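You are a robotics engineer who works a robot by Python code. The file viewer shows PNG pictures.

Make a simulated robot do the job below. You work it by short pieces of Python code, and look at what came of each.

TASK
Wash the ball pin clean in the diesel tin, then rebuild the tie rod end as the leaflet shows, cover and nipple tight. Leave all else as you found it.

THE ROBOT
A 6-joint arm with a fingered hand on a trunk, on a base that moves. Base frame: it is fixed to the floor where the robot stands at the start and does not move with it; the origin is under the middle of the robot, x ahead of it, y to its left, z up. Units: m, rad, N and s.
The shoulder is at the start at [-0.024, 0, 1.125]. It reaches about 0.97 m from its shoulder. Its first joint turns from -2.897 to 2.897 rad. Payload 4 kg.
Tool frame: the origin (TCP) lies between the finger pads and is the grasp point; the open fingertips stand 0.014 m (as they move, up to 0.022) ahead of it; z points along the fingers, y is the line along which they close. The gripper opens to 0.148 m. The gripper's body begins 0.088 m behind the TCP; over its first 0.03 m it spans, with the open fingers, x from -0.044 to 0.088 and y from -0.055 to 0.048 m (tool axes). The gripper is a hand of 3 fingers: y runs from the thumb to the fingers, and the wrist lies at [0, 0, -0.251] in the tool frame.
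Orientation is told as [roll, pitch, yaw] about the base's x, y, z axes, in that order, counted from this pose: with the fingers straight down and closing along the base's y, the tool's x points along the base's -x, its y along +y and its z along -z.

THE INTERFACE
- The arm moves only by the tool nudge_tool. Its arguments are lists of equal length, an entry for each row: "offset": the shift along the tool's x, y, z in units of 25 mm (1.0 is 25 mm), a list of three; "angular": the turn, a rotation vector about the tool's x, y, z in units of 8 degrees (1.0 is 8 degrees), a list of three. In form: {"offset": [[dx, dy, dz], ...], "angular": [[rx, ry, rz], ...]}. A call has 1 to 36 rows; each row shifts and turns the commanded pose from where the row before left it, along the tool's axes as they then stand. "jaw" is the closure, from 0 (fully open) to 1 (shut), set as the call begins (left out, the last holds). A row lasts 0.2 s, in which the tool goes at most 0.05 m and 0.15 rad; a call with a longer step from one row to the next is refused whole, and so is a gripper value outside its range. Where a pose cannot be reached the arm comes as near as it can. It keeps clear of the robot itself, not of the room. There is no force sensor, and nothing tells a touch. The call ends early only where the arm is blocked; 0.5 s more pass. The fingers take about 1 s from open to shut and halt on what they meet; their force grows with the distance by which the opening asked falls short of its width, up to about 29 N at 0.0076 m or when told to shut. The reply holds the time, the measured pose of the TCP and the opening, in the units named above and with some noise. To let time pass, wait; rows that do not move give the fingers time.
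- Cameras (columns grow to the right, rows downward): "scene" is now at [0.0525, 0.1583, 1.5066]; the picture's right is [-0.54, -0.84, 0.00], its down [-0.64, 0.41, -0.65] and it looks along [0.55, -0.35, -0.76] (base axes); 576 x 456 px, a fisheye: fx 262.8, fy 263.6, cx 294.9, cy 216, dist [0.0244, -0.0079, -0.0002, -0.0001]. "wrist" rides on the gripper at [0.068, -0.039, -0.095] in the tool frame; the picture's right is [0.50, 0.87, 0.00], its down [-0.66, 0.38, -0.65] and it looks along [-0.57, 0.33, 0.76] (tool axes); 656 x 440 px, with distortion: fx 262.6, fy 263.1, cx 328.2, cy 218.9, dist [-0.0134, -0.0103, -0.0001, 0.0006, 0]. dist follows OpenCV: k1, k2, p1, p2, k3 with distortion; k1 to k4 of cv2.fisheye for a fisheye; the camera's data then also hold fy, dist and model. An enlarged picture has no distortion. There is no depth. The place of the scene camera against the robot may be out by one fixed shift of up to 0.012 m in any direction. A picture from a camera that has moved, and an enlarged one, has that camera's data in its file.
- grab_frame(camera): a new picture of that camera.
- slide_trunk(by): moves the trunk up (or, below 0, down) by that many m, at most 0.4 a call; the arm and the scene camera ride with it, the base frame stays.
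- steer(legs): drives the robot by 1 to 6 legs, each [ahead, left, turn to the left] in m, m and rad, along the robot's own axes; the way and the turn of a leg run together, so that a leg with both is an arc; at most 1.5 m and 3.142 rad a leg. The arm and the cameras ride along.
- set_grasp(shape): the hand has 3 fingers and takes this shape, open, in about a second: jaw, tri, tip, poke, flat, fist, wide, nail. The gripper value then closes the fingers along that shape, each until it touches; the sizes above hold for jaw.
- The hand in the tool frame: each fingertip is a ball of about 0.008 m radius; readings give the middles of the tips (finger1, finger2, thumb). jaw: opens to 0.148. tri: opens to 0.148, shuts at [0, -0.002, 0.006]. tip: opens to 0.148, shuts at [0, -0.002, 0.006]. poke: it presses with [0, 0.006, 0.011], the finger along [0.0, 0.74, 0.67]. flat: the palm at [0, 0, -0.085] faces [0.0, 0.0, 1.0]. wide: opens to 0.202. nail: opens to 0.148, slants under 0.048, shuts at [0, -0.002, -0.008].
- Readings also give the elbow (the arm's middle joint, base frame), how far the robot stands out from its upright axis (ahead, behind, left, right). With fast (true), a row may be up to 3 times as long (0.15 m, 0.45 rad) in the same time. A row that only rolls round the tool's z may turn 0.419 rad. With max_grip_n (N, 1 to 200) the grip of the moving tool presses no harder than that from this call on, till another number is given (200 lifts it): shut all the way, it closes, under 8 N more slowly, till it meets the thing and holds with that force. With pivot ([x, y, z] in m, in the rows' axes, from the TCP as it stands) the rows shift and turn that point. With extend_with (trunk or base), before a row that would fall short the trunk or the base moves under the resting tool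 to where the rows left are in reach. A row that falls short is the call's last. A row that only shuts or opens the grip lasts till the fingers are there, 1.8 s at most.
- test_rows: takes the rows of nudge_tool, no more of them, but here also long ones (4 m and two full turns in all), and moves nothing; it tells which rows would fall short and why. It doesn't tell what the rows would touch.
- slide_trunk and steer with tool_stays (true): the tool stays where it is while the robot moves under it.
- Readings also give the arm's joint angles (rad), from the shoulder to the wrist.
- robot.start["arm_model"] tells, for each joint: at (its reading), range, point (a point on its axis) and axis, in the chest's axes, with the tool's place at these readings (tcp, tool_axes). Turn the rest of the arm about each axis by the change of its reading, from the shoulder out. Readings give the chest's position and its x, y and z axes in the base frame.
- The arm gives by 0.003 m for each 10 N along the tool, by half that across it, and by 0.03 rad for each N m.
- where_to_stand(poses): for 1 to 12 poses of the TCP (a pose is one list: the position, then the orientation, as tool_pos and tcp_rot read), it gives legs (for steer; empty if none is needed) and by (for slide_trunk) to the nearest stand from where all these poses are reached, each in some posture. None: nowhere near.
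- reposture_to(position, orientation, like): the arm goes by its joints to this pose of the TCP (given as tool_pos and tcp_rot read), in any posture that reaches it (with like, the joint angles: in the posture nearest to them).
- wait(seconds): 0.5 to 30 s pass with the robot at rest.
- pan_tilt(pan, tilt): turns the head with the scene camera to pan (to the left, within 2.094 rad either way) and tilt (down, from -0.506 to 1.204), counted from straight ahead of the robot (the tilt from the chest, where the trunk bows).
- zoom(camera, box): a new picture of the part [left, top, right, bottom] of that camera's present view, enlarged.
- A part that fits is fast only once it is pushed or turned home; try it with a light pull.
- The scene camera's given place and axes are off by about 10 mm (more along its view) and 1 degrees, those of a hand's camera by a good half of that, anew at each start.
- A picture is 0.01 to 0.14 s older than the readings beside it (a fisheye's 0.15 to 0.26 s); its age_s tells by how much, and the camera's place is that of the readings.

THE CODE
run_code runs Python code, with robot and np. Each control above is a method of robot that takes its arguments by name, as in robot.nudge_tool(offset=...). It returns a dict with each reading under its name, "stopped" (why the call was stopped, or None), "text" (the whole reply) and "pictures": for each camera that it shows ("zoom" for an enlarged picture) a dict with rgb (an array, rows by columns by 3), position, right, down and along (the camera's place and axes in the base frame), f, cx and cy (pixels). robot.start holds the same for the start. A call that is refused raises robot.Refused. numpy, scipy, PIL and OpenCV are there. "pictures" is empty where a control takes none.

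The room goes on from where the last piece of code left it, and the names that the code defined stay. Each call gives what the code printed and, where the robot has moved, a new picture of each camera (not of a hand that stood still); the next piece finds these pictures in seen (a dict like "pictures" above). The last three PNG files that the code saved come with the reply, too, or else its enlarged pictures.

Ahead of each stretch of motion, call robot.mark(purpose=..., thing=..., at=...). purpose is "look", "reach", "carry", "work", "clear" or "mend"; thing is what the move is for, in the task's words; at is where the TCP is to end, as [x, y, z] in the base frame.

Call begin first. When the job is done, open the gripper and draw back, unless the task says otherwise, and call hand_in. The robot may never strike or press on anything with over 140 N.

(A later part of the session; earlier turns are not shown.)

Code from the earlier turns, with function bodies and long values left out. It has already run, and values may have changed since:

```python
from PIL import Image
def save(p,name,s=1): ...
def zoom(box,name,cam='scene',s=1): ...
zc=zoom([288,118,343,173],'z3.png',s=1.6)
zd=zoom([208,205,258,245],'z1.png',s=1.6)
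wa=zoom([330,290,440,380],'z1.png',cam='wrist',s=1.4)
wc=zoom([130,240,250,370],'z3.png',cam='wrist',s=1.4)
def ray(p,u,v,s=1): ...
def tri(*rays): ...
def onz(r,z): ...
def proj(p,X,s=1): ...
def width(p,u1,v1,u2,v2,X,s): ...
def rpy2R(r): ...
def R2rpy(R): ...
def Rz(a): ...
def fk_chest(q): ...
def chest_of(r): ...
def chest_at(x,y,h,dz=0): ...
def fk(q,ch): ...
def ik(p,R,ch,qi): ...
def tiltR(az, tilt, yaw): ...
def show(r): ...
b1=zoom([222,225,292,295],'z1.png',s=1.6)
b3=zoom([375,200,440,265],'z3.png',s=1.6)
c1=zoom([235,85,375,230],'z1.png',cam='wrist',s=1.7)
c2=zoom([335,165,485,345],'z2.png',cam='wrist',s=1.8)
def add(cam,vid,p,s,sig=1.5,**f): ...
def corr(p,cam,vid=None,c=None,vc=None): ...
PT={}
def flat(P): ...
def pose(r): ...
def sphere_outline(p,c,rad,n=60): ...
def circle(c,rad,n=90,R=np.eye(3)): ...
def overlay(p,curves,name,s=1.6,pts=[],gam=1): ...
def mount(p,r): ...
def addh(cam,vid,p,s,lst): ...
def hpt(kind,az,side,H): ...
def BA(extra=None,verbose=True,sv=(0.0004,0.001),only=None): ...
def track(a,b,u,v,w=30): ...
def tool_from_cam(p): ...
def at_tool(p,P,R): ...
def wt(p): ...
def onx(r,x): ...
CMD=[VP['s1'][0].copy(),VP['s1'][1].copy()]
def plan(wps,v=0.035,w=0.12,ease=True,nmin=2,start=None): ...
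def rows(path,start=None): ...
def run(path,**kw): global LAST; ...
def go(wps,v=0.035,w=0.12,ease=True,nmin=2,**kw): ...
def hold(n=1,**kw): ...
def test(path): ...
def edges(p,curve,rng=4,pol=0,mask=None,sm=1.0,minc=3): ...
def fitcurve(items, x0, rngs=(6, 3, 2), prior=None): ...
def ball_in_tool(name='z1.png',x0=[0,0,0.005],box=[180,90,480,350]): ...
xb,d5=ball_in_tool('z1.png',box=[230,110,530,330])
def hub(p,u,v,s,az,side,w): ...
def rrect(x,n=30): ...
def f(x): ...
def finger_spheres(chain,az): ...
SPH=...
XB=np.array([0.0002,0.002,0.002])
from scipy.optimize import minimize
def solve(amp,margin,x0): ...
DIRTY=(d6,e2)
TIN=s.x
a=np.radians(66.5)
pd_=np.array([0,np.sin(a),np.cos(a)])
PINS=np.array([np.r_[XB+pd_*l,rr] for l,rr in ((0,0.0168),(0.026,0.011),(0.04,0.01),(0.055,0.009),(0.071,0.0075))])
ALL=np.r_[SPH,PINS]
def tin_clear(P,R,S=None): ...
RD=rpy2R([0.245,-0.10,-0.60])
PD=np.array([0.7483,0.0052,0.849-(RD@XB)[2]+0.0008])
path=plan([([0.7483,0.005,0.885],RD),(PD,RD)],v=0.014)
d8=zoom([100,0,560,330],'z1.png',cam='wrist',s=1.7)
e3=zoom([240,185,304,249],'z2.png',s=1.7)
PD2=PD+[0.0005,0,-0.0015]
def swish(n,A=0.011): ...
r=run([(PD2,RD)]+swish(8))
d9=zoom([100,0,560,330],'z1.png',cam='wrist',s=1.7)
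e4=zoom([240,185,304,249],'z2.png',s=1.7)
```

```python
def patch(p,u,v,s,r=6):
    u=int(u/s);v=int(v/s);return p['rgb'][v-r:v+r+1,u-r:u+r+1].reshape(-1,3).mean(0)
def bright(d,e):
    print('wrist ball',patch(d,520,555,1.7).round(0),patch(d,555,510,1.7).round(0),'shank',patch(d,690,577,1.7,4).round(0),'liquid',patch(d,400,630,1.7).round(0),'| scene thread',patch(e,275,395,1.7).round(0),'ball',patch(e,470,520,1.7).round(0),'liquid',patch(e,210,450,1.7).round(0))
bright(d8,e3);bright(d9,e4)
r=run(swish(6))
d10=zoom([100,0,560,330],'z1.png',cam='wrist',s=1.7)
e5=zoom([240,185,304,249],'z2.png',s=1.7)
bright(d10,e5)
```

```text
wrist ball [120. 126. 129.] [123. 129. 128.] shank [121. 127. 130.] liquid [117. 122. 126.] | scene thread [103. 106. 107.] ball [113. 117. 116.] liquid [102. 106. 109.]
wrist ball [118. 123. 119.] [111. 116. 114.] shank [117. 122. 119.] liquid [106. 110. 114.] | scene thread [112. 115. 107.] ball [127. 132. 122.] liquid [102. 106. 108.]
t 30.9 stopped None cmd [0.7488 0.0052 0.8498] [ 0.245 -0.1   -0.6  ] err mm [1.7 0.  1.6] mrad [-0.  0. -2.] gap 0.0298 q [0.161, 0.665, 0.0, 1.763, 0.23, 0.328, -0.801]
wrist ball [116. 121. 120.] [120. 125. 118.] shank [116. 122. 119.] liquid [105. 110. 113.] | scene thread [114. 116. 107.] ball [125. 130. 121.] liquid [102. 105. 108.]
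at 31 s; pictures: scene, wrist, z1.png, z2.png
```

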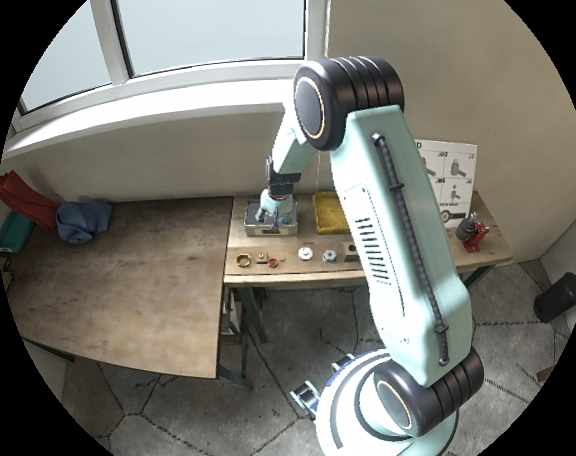

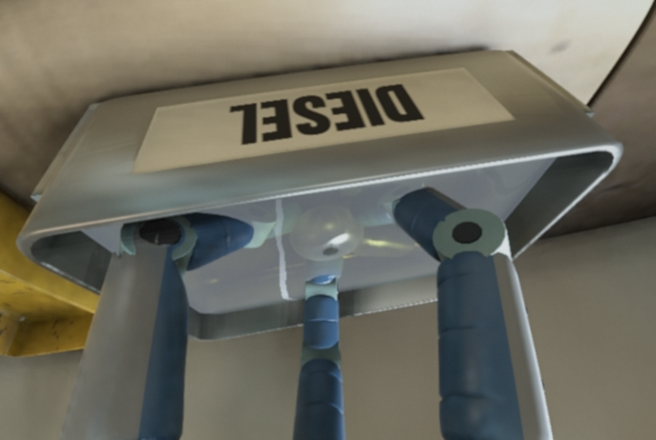

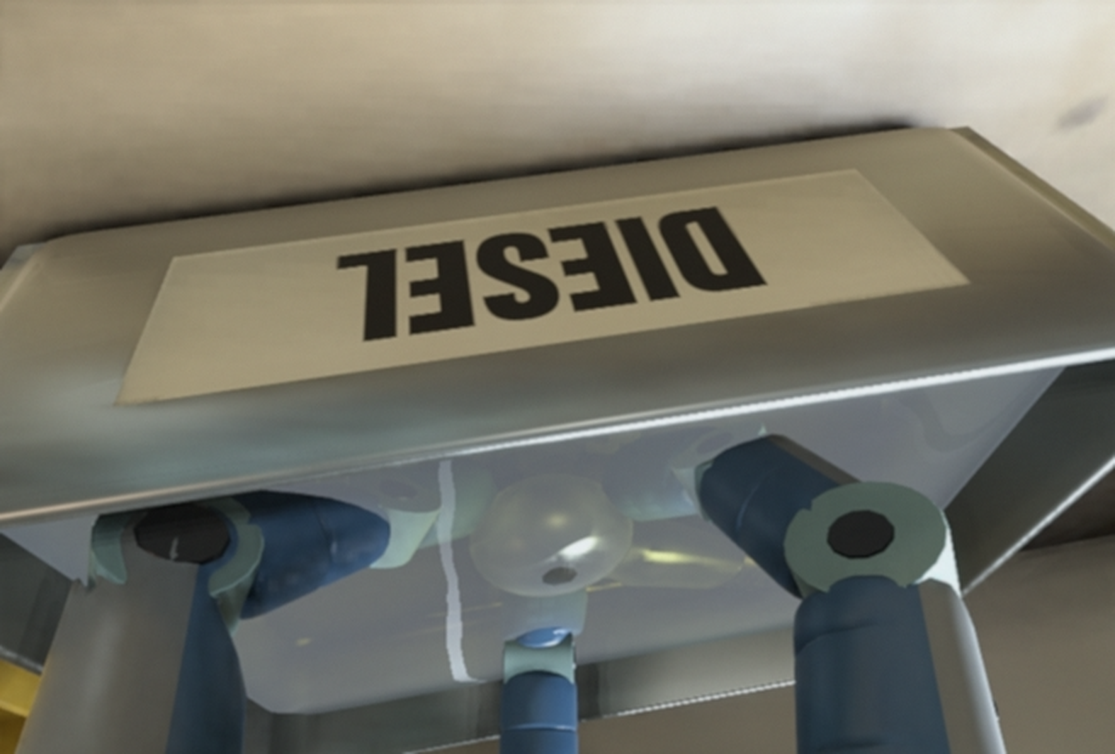

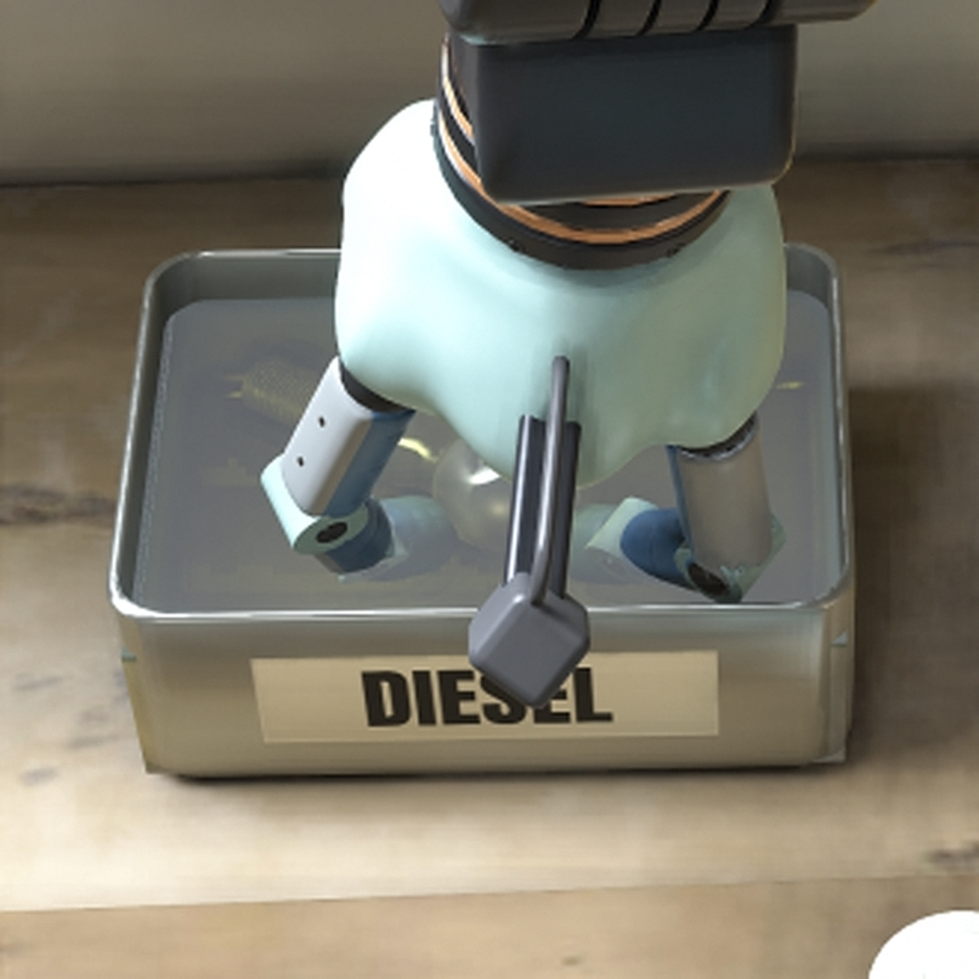

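```python
r=go([([0.7485,0.005,0.885],RD),([0.749,0.001,0.912],[0.2,-0.16,-0.53])],v=0.016)
r=robot.wait(seconds=2.0);LAST=r
d11=robot.zoom(camera='wrist',box=[230,110,530,330])['pictures']['zoom']
e6=robot.zoom(camera='scene',box=[243,180,303,240])['pictures']['zoom']
save(np.vstack([DIRTY[0]['rgb'][120:340,100:450],d11['rgb'][120:340,100:450]]),'z1.png',2.2)
save(np.vstack([DIRTY[1]['rgb'][150:340,100:400],e6['rgb'][150:340,100:400]]),'z2.png',2.6)
```

```text
t 32.5 stopped None cmd [0.749 0.001 0.912] [ 0.2  -0.16 -0.53] err mm [-0.1 -1.   1.7] mrad [-3. -1.  2.] gap 0.0298 q [0.138, 0.538, 0.0, 1.77, 0.016, 0.447, -0.661]
at 35 s; pictures: scene, wrist, z1.png, z2.png
```

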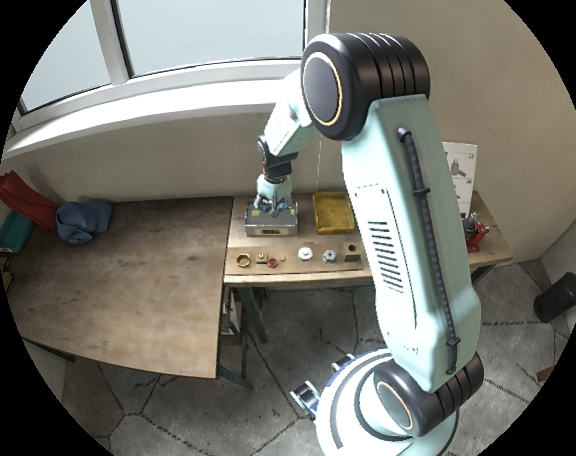

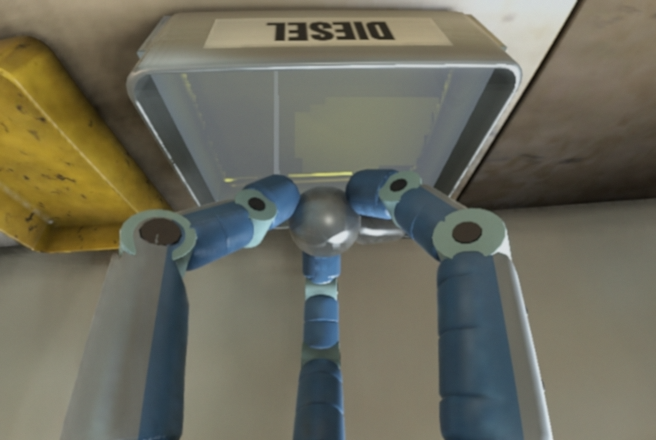

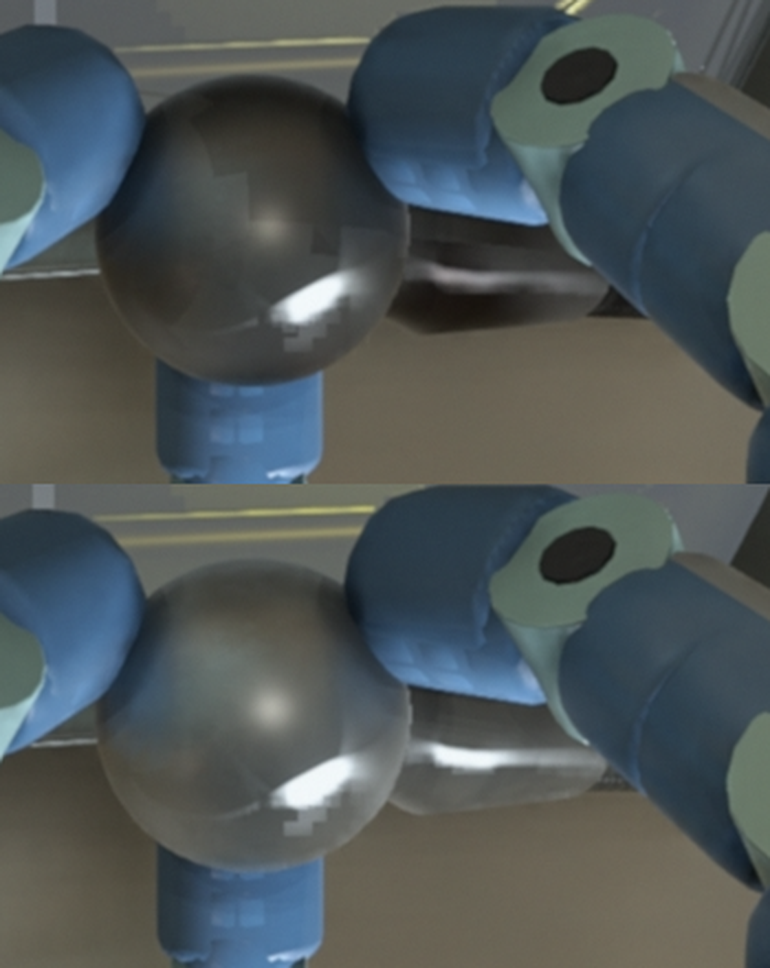

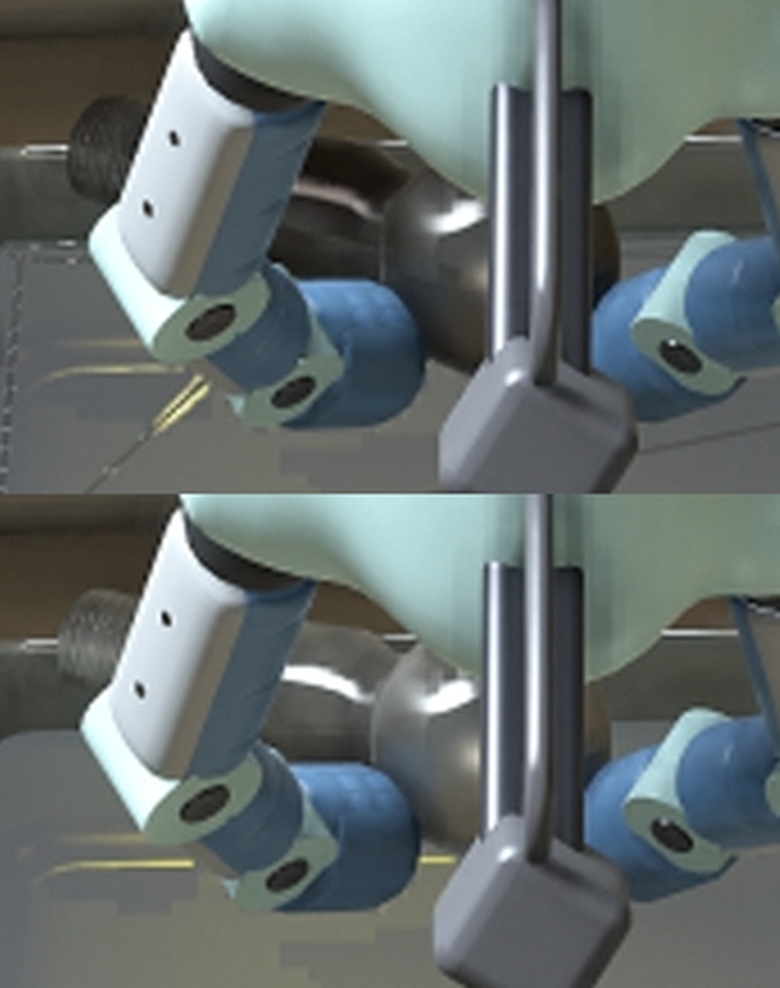

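```python
P,R=pose(LAST);q=corr(e6,'s')
qw=wt(d11);x,n,e=fitcurve([(qw,lambda x:sphere_outline(qw,x[:3],x[3]),0,None)],list(XB)+[0.0168],rngs=(4,2),prior=lambda x:(x[3]-0.0168)/0.00001);print(x,n,e);XB=x[:3]
xs,n,e=fitcurve([(q,lambda x:sphere_outline(q,x[:3],0.0168),0,None)],P+R@XB,rngs=(4,2),prior=lambda x:(x-P-R@XB)/0.002);print(xs-P-R@XB,n,e)
def pincurves(c,R_,a,b=0):
    d=np.array([np.sin(b),np.sin(a),np.cos(a)]);d/=np.linalg.norm(d);e1_=np.cross(d,[0,0,1]);e1_/=np.linalg.norm(e1_);M=R_@np.stack([e1_,np.cross(d,e1_),d],1)
    return [circle(c+M[:,2]*l,rr,40,M) for l,rr in((0.026,0.011),(0.055,0.009),(0.074,0.008))]
overlay(q,[sphere_outline(q,xs,0.0168)]+pincurves(xs,R,np.radians(67)),'z1.png',s=2.0,gam=0.7)
overlay(qw,[sphere_outline(qw,XB,0.0168)]+pincurves(XB,np.eye(3),np.radians(67)),'z2.png',s=1.7,gam=0.7)
qw5=wt(d5);overlay(qw5,[sphere_outline(qw5,XB,0.0168)]+pincurves(XB,np.eye(3),np.radians(67)),'z3.png',s=1.7,gam=0.6)
print([PT[k] for k in('blk_fl','blk_fr','blk_bl','blk_br')],np.mean([PT[k] for k in('blk_fl','blk_fr','blk_bl','blk_br')],0),PT['ball'])
```

```text
[0.0007 0.002  0.0007 0.0168] [46] 0.27412208542892436
[-0.0005 -0.0011 -0.0002] [31] 0.4954096523152112
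[array([ 0.5944, -0.2034,  0.8684]), array([ 0.5951, -0.2464,  0.868 ]), array([ 0.637 , -0.2023,  0.8684]), array([ 0.6382, -0.2461,  0.8685])] [ 0.6161 -0.2246  0.8683] [ 0.6159 -0.2245  0.9031]
at 35 s; pictures: z1.png, z2.png, z3.png
```

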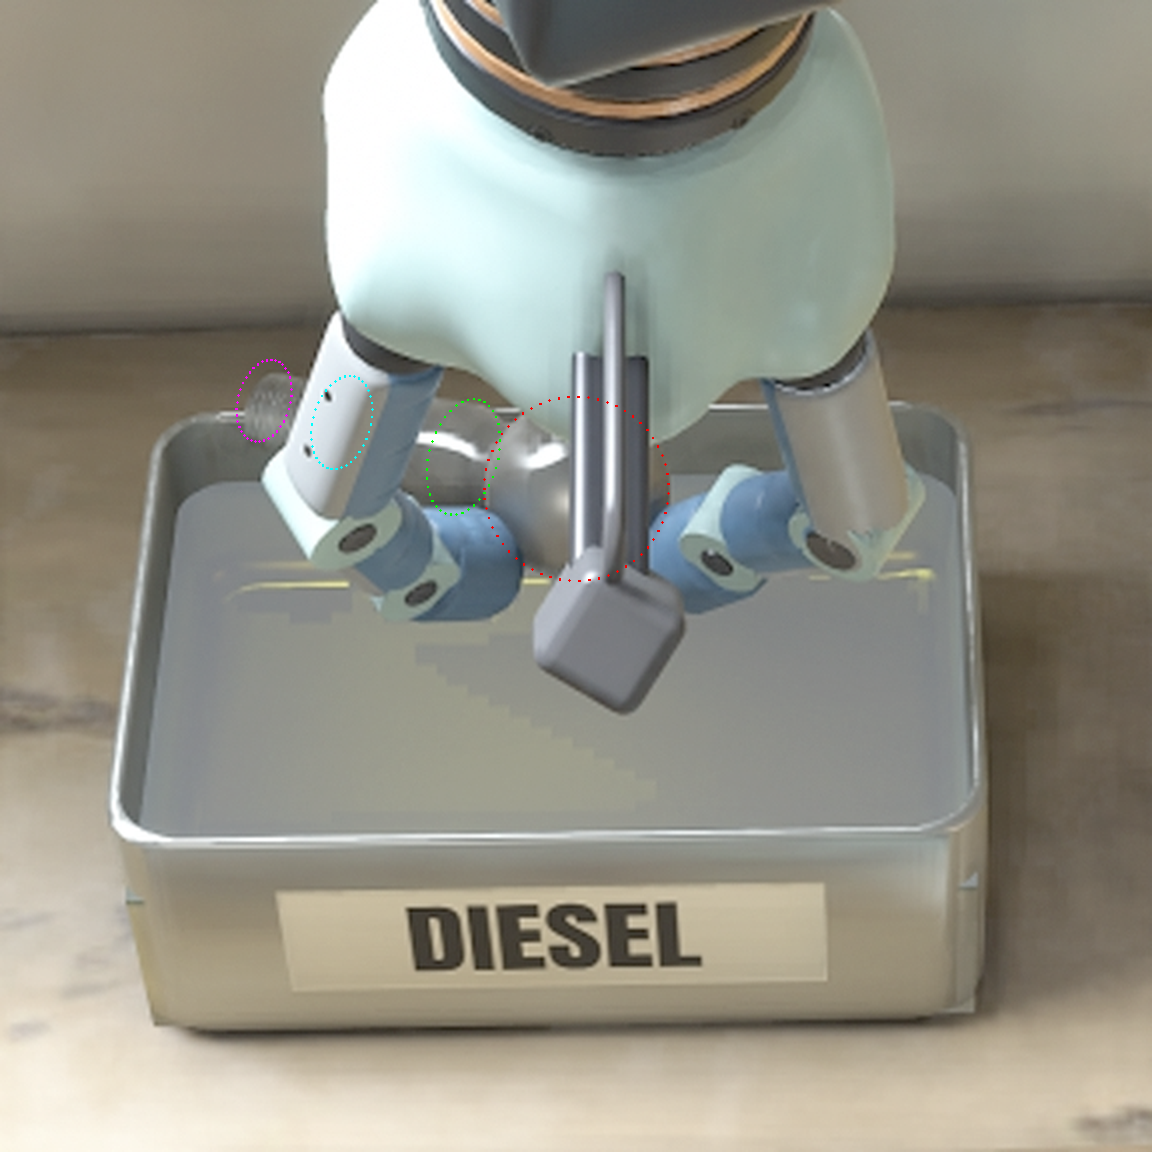

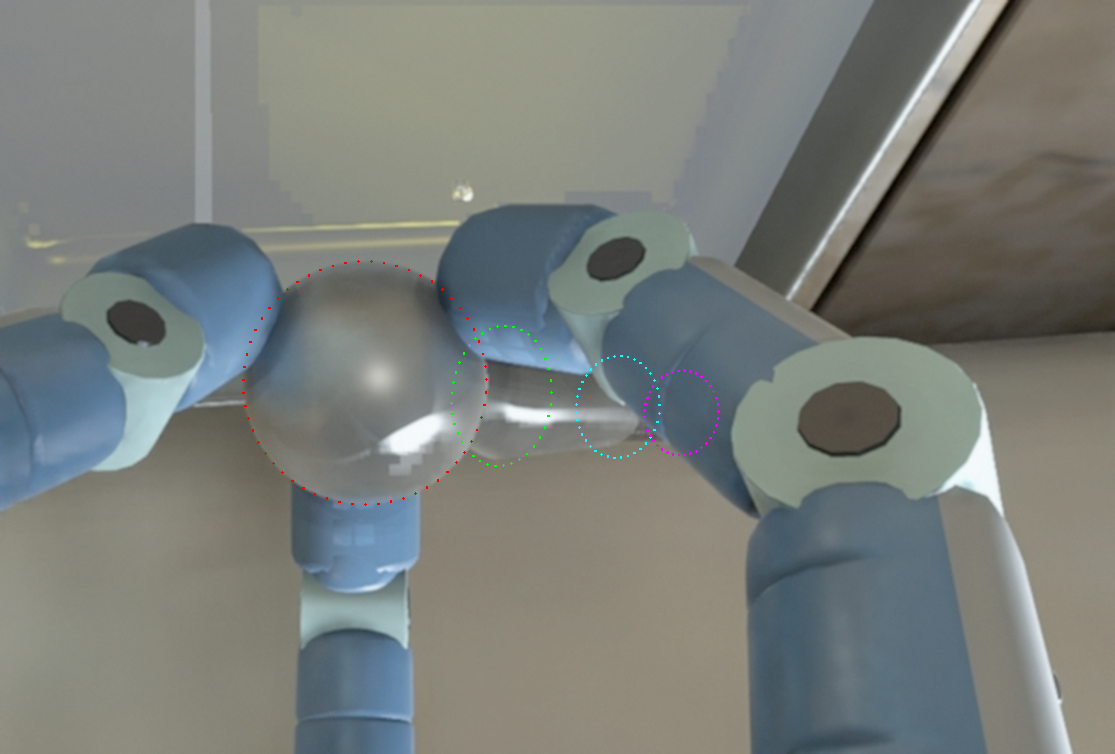

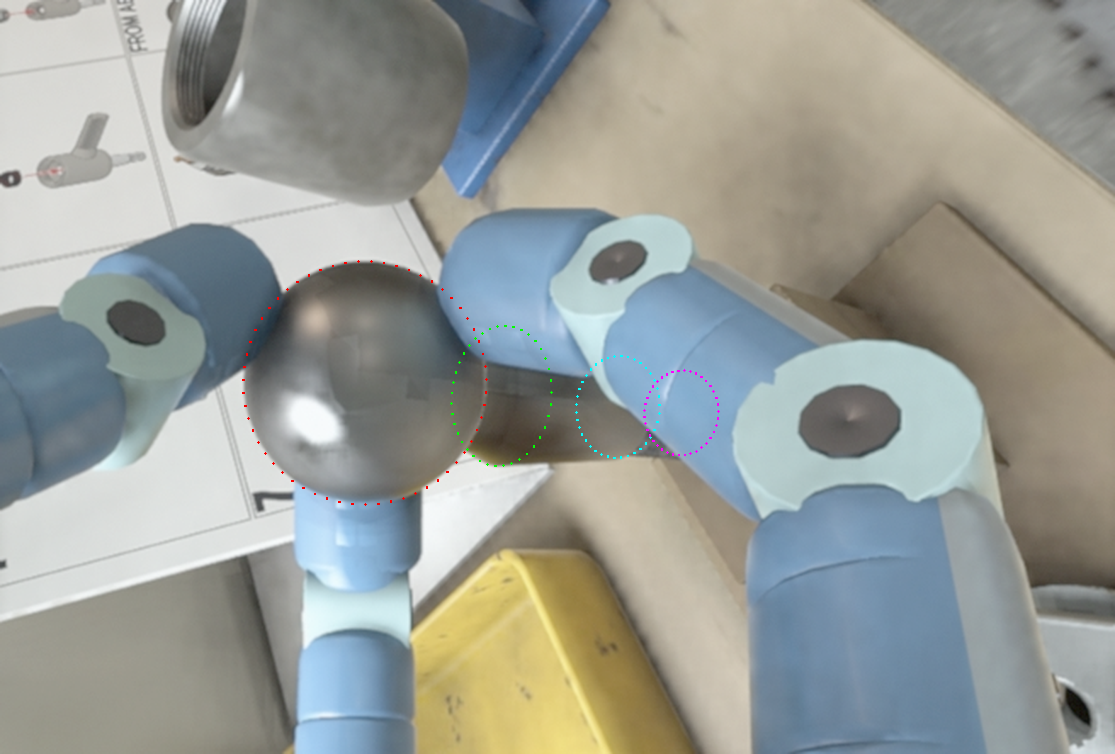

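```python
r=robot.wait(seconds=2.5)
RS2=rpy2R([-np.radians(68),0,0]);HOLE=np.array([0.6160,-0.2246,0.9031])
G2=HOLE-RS2@XB
robot.mark(purpose='carry',thing='ball pin',at=G2.tolist())
path=plan([([0.735,-0.015,0.95],[0.0,-0.16,-0.48]),([0.665,-0.11,0.975],[-0.58,-0.11,-0.22]),(G2+[0.002,0.008,0.066],[-1.15,0,0]),(G2+[0,0,0.049],RS2)],v=0.03,w=0.12)
r=run(path);print(r['fingertips'])
d12=robot.zoom(camera='wrist',box=[230,110,530,330])['pictures']['zoom'];qw=corr(d12,'w');P,R=tool_from_cam(d12)
blk=np.array([PT[k] for k in('blk_fl','blk_fr','blk_br','blk_bl')])
overlay(qw,[sphere_outline(qw,P+R@XB,0.0168)]+pincurves(P+R@XB,R,np.radians(67))+[circle([0.616,-0.2246,0.8683],0.012)],'z1.png',s=1.7,gam=0.7,pts=blk)
print(P+R@XB)
```

```text
t 41.1 stopped None cmd [ 0.6167 -0.2247  0.9542] [-1.187  0.     0.   ] err mm [ 1.3 -0.7 -1.6] mrad [-0. -1. -2.] gap 0.0302 q [0.016, 0.688, 0.0, 1.943, -0.949, 1.395, -0.33]
[[0.0198, 0.0108, 0.0055], [-0.0204, 0.0118, 0.0048], [0.0003, -0.0198, 0.0042]]
[ 0.6165 -0.2256  0.9508]
at 41 s; pictures: scene, wrist, z1.png
```

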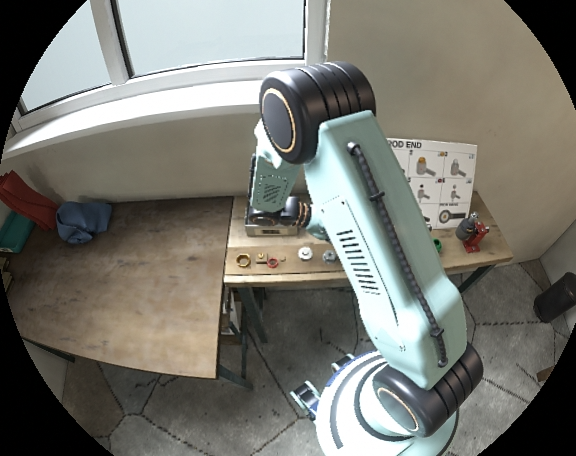

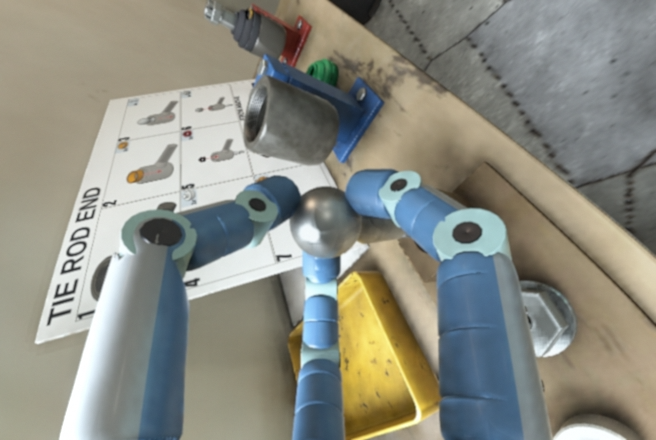

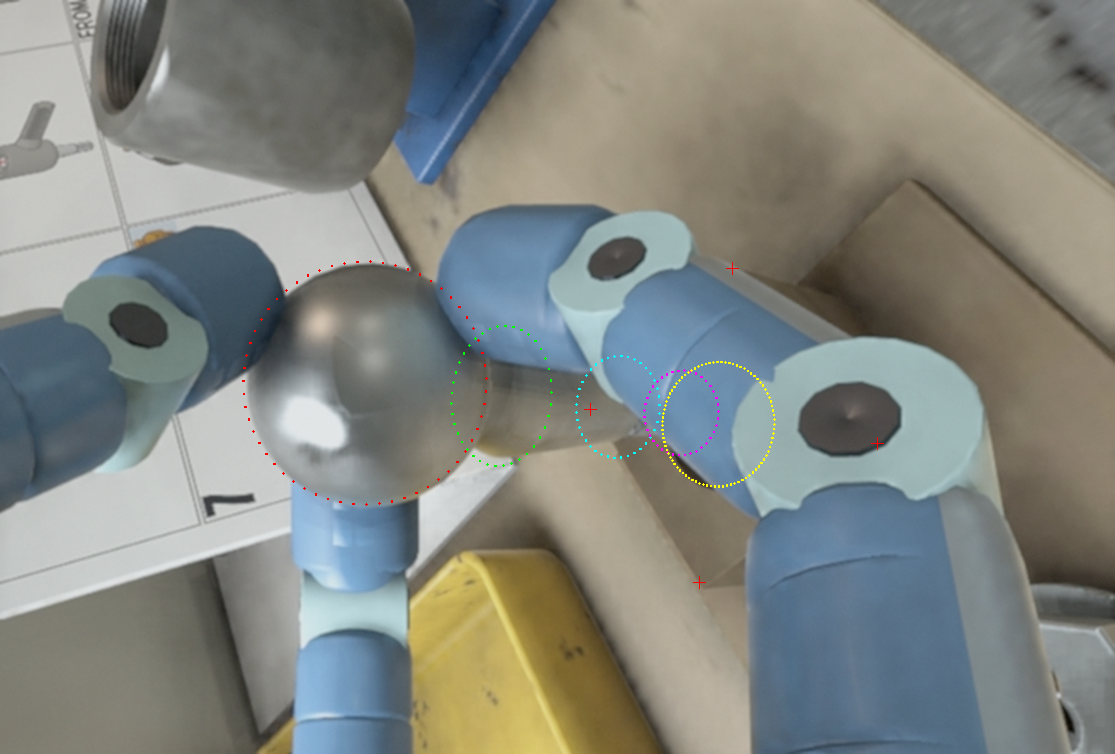

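```python
RS2=rpy2R([-np.radians(65.7),0,0]);XB=np.array([0.0008,0.0023,0.0005]);G2=HOLE-RS2@XB+[-0.0005,0.0004,0]
r=go([(G2+[0,0,0.044],RS2),(G2+[0,0,0.002],RS2)],v=0.012,w=0.04);print(r['fingertips'])
d13=robot.zoom(camera='wrist',box=[230,110,530,330])['pictures']['zoom'];qw=corr(d13,'w');P,R=tool_from_cam(d13)
overlay(qw,[sphere_outline(qw,P+R@XB,0.0168)]+pincurves(P+R@XB,R,np.radians(65.7))[:1]+[circle([0.616,-0.2246,0.8683],0.012)],'z1.png',s=1.7,gam=0.7,pts=blk)
print(P+R@XB)
```

```text
t 42.9 stopped None cmd [ 0.6163 -0.2247  0.9074] [-1.147  0.     0.   ] err mm [ 1.2 -1.1 -0.4] mrad [-2. -4. -1.] gap 0.0296 q [0.021, 0.77, 0.0, 1.925, -0.953, 1.318, -0.278]
[[0.0184, 0.0114, 0.0049], [-0.0197, 0.0118, 0.0048], [0.0, -0.0172, 0.0042]]
[ 0.6156 -0.2252  0.9062]
at 43 s; pictures: scene, wrist, z1.png
```

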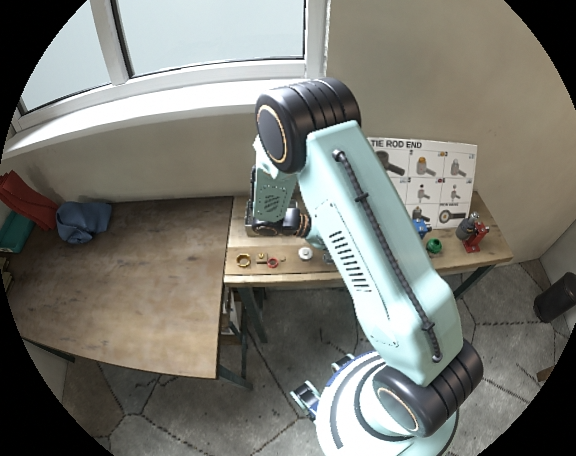

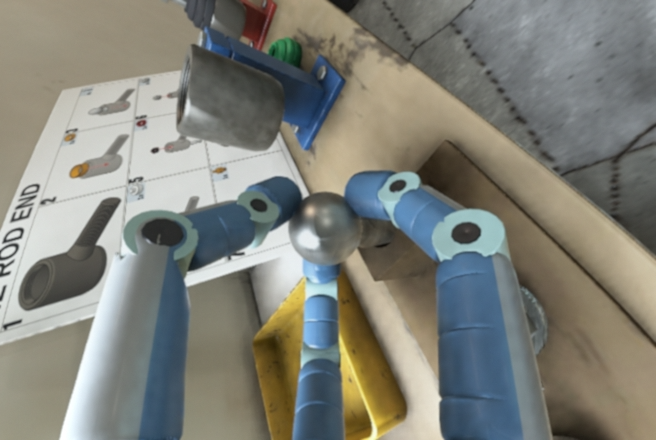

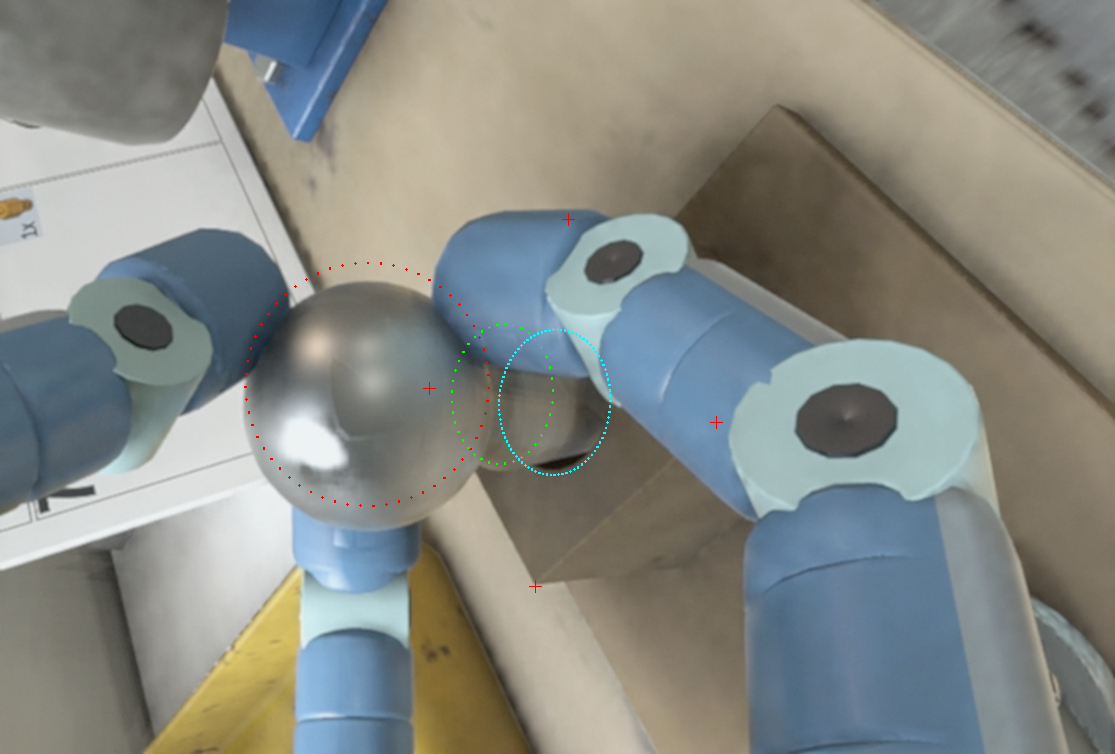

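```python
qw=wt(d13);x,n,e=fitcurve([(qw,lambda x:sphere_outline(qw,x[:3],x[3]),0,None)],[0.001,0.002,-0.004,0.0168],rngs=(6,3,2),prior=lambda x:(x[3]-0.0168)/0.00001);print(x,n,e,P+R@x[:3])
overlay(qw,[sphere_outline(qw,x[:3],0.0168)],'z1.png',s=1.7,gam=0.7)
```

```text
[ 0.001   0.0024 -0.0039  0.0168] [47] 0.23951775841158224 [ 0.6155 -0.2211  0.9079]
at 43 s; pictures: z1.png
```

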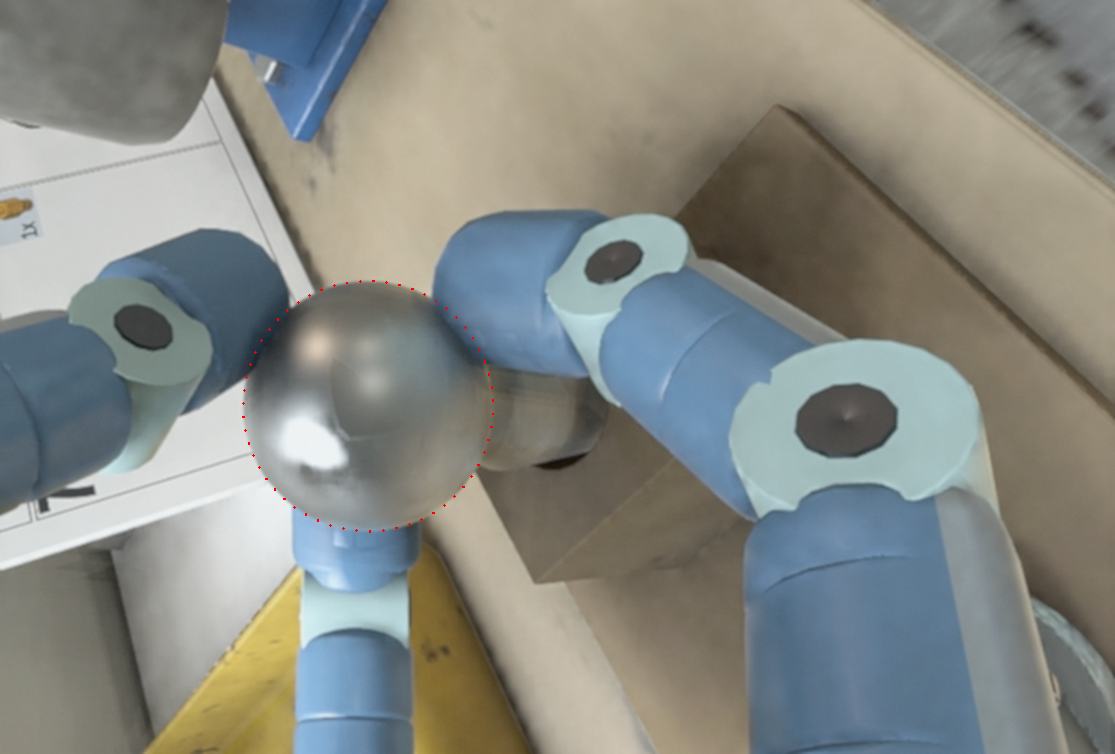

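```python
def crop_overlay(q,curves,X,half,name=None,s=5,gam=1,pts=[]):
    u,v=proj(q,X)[0];u0=max(0,int(u-half));v0=max(0,int(v-half))
    p=dict(q);p['rgb']=q['rgb'][v0:v0+2*half,u0:u0+2*half];p['cx']=q['cx']-u0;p['cy']=q['cy']-v0
    return overlay(p,curves,name,s=s,gam=gam,pts=pts)
def hcat(ims,name):
    W=sum(i.width for i in ims);H=max(i.height for i in ims);o=Image.new('RGB',(W,H));x=0
    for i in ims: o.paste(i,(x,0));x+=i.width
    o.save(name)
qc1=corr(c1,'w','w1');qb3=corr(b3,'s','s1');qzc=corr(zc,'s','s0');qwc=corr(wc,'w','w0');qd5=corr(d5,'w')
gen=lambda x:[circle(x[:3],x[3]),circle(x[:3],x[4])]
x,n,e=fitcurve([(qc1,lambda x:circle(x[:3],x[3]),-1,None),(qc1,lambda x:circle(x[:3],x[4]),1,None),(qb3,lambda x:circle(x[:3],x[4]),0,None),(qzc,lambda x:circle(x[:3],x[4]),0,None),(qwc,lambda x:circle(x[:3],x[4]),1,None)],[0.635,-0.3505,0.955,0.0275,0.022],rngs=(5,3,2));print(x,n,e)
HOU=x
hcat([crop_overlay(qc1,gen(x),x[:3],115,s=3),crop_overlay(qb3,gen(x),x[:3],100,s=3.4)],'z1.png')
hcat([crop_overlay(qzc,gen(x),x[:3],90,s=3.5),crop_overlay(qwc,gen(x),x[:3],90,s=3.5)],'z2.png')
qb1=corr(b1,'s','s1');qzd=corr(zd,'s','s0');qwa=corr(wa,'w','w0');qc2=corr(c2,'w','w1')
ring0=np.r_[PT['ring'],0.0205];print(ring0)
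cur=[circle(ring0[:3],0.0205),circle(np.r_[ring0[:2],0.8283],0.0205),circle(np.r_[ring0[:2],0.8283],0.012)]
hcat([crop_overlay(qb1,cur,ring0[:3],80,s=3.5),crop_overlay(qzd,cur,ring0[:3],80,s=3.5),crop_overlay(qwa,cur,ring0[:3],60,s=4)],'z3.png')
```

```text
[ 0.6353 -0.3507  0.9566  0.0276  0.0224] [90, 90, 81, 85, 66] 0.18792206165990918
[0.6024 0.0879 0.842  0.0205]
at 43 s; pictures: z1.png, z2.png, z3.png
```

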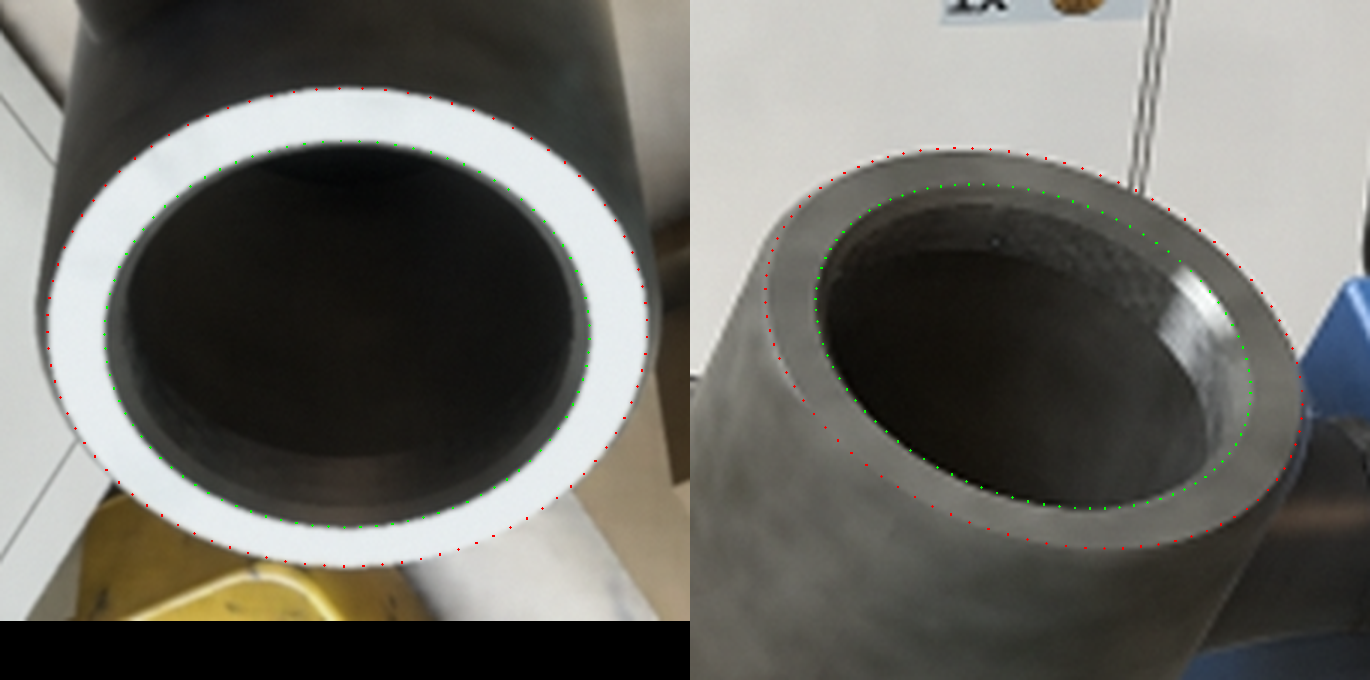

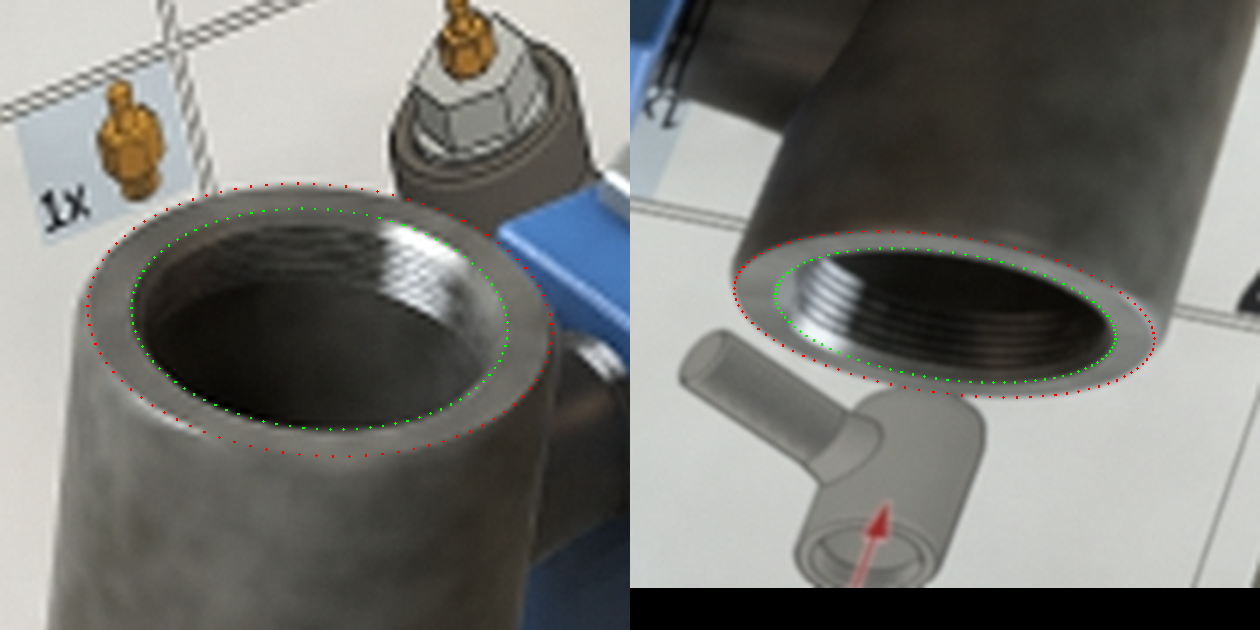

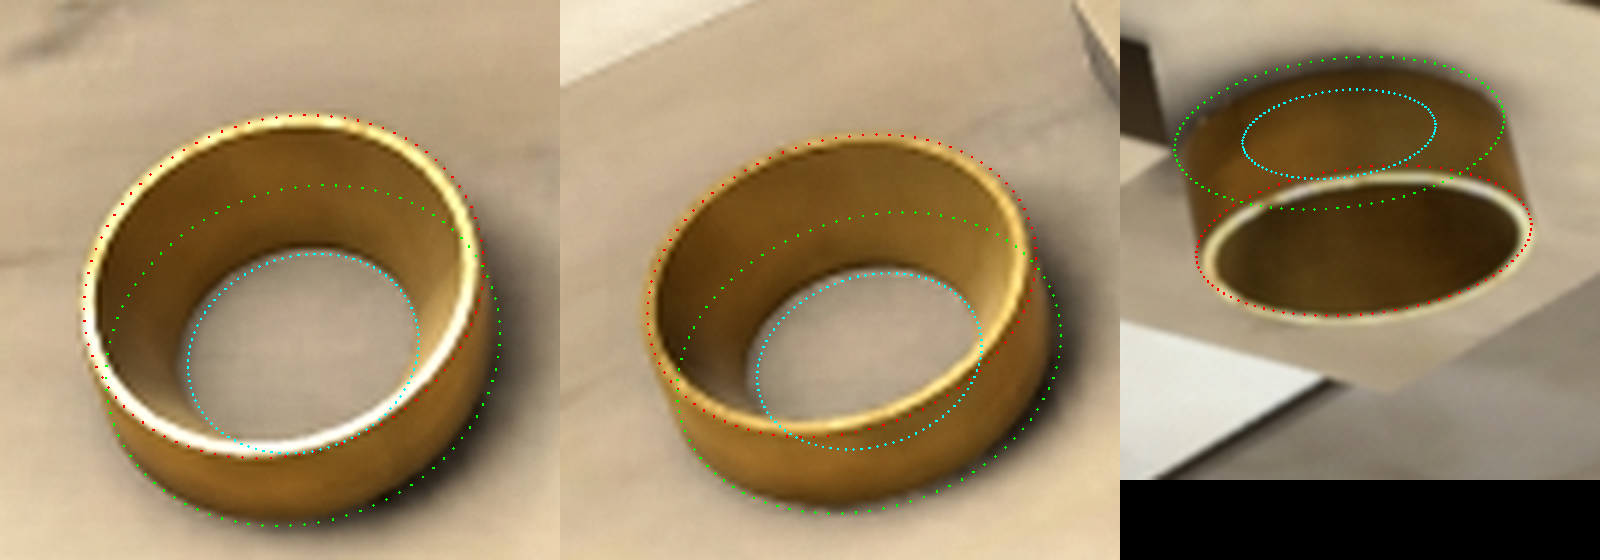

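```python
r=go([(CMD[0]+[0,-0.003,-0.003],None)],ease=False,nmin=1)
robot.mark(purpose='clear',thing='ball pin',at=(CMD[0]-RS2[:,2]*0.045).tolist())
back=CMD[0]-RS2[:,2]*0.045+[0,0,0.004]
YAW=0.9;RV=rpy2R([0,0,YAW])
RING=np.array([0.6024,0.0879,0.8423])
r=hold(1,jaw=0.62)
robot.mark(purpose='reach',thing='bearing ring',at=[0.6024,0.0879,0.8453])
path=plan([(back,RS2),([0.608,-0.07,0.945],[-0.5,0,0.45]),([0.603,0.07,0.915],[-0.05,0,0.85]),([0.6024,0.0879,0.870],RV)],v=0.035,w=0.13)
print(len(path));r=run(path);print(r['fingertips'])
g1=zoom([200,60,460,300],'z1.png',cam='wrist',s=1.7)
g2=zoom([215,225,285,295],'z2.png',s=1.6)
g3=zoom([320,215,380,275],'z3.png',s=1.2)
```

```text
t 43.6 stopped None cmd [ 0.6163 -0.2277  0.9044] [-1.147  0.     0.   ] err mm [ 0.6  1.3 -1.4] mrad [-2. -4.  1.] gap 0.0285 q [0.026, 0.778, 0.0, 1.927, -0.958, 1.311, -0.271]
t 44.7 stopped None cmd [ 0.6163 -0.2277  0.9044] [-1.147  0.     0.   ] err mm [ 0.6  1.  -1.1] mrad [-2. -4.  1.] gap 0.0563 q [0.026, 0.778, 0.0, 1.927, -0.96, 1.311, -0.271]
16
t 48.4 stopped None cmd [0.6024 0.0879 0.87  ] [0.  0.  0.9] err mm [-0.7  0.3 -1.2] mrad [-2. -1.  1.] gap 0.0558 q [-0.143, 0.574, 0.0, 1.847, -0.038, 0.59, -1.754]
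[[0.0312, 0.0183, 0.006], [-0.0323, 0.0185, 0.0057], [0.0002, -0.0354, 0.0057]]
at 48 s; pictures: scene, wrist, z1.png, z2.png, z3.png
```

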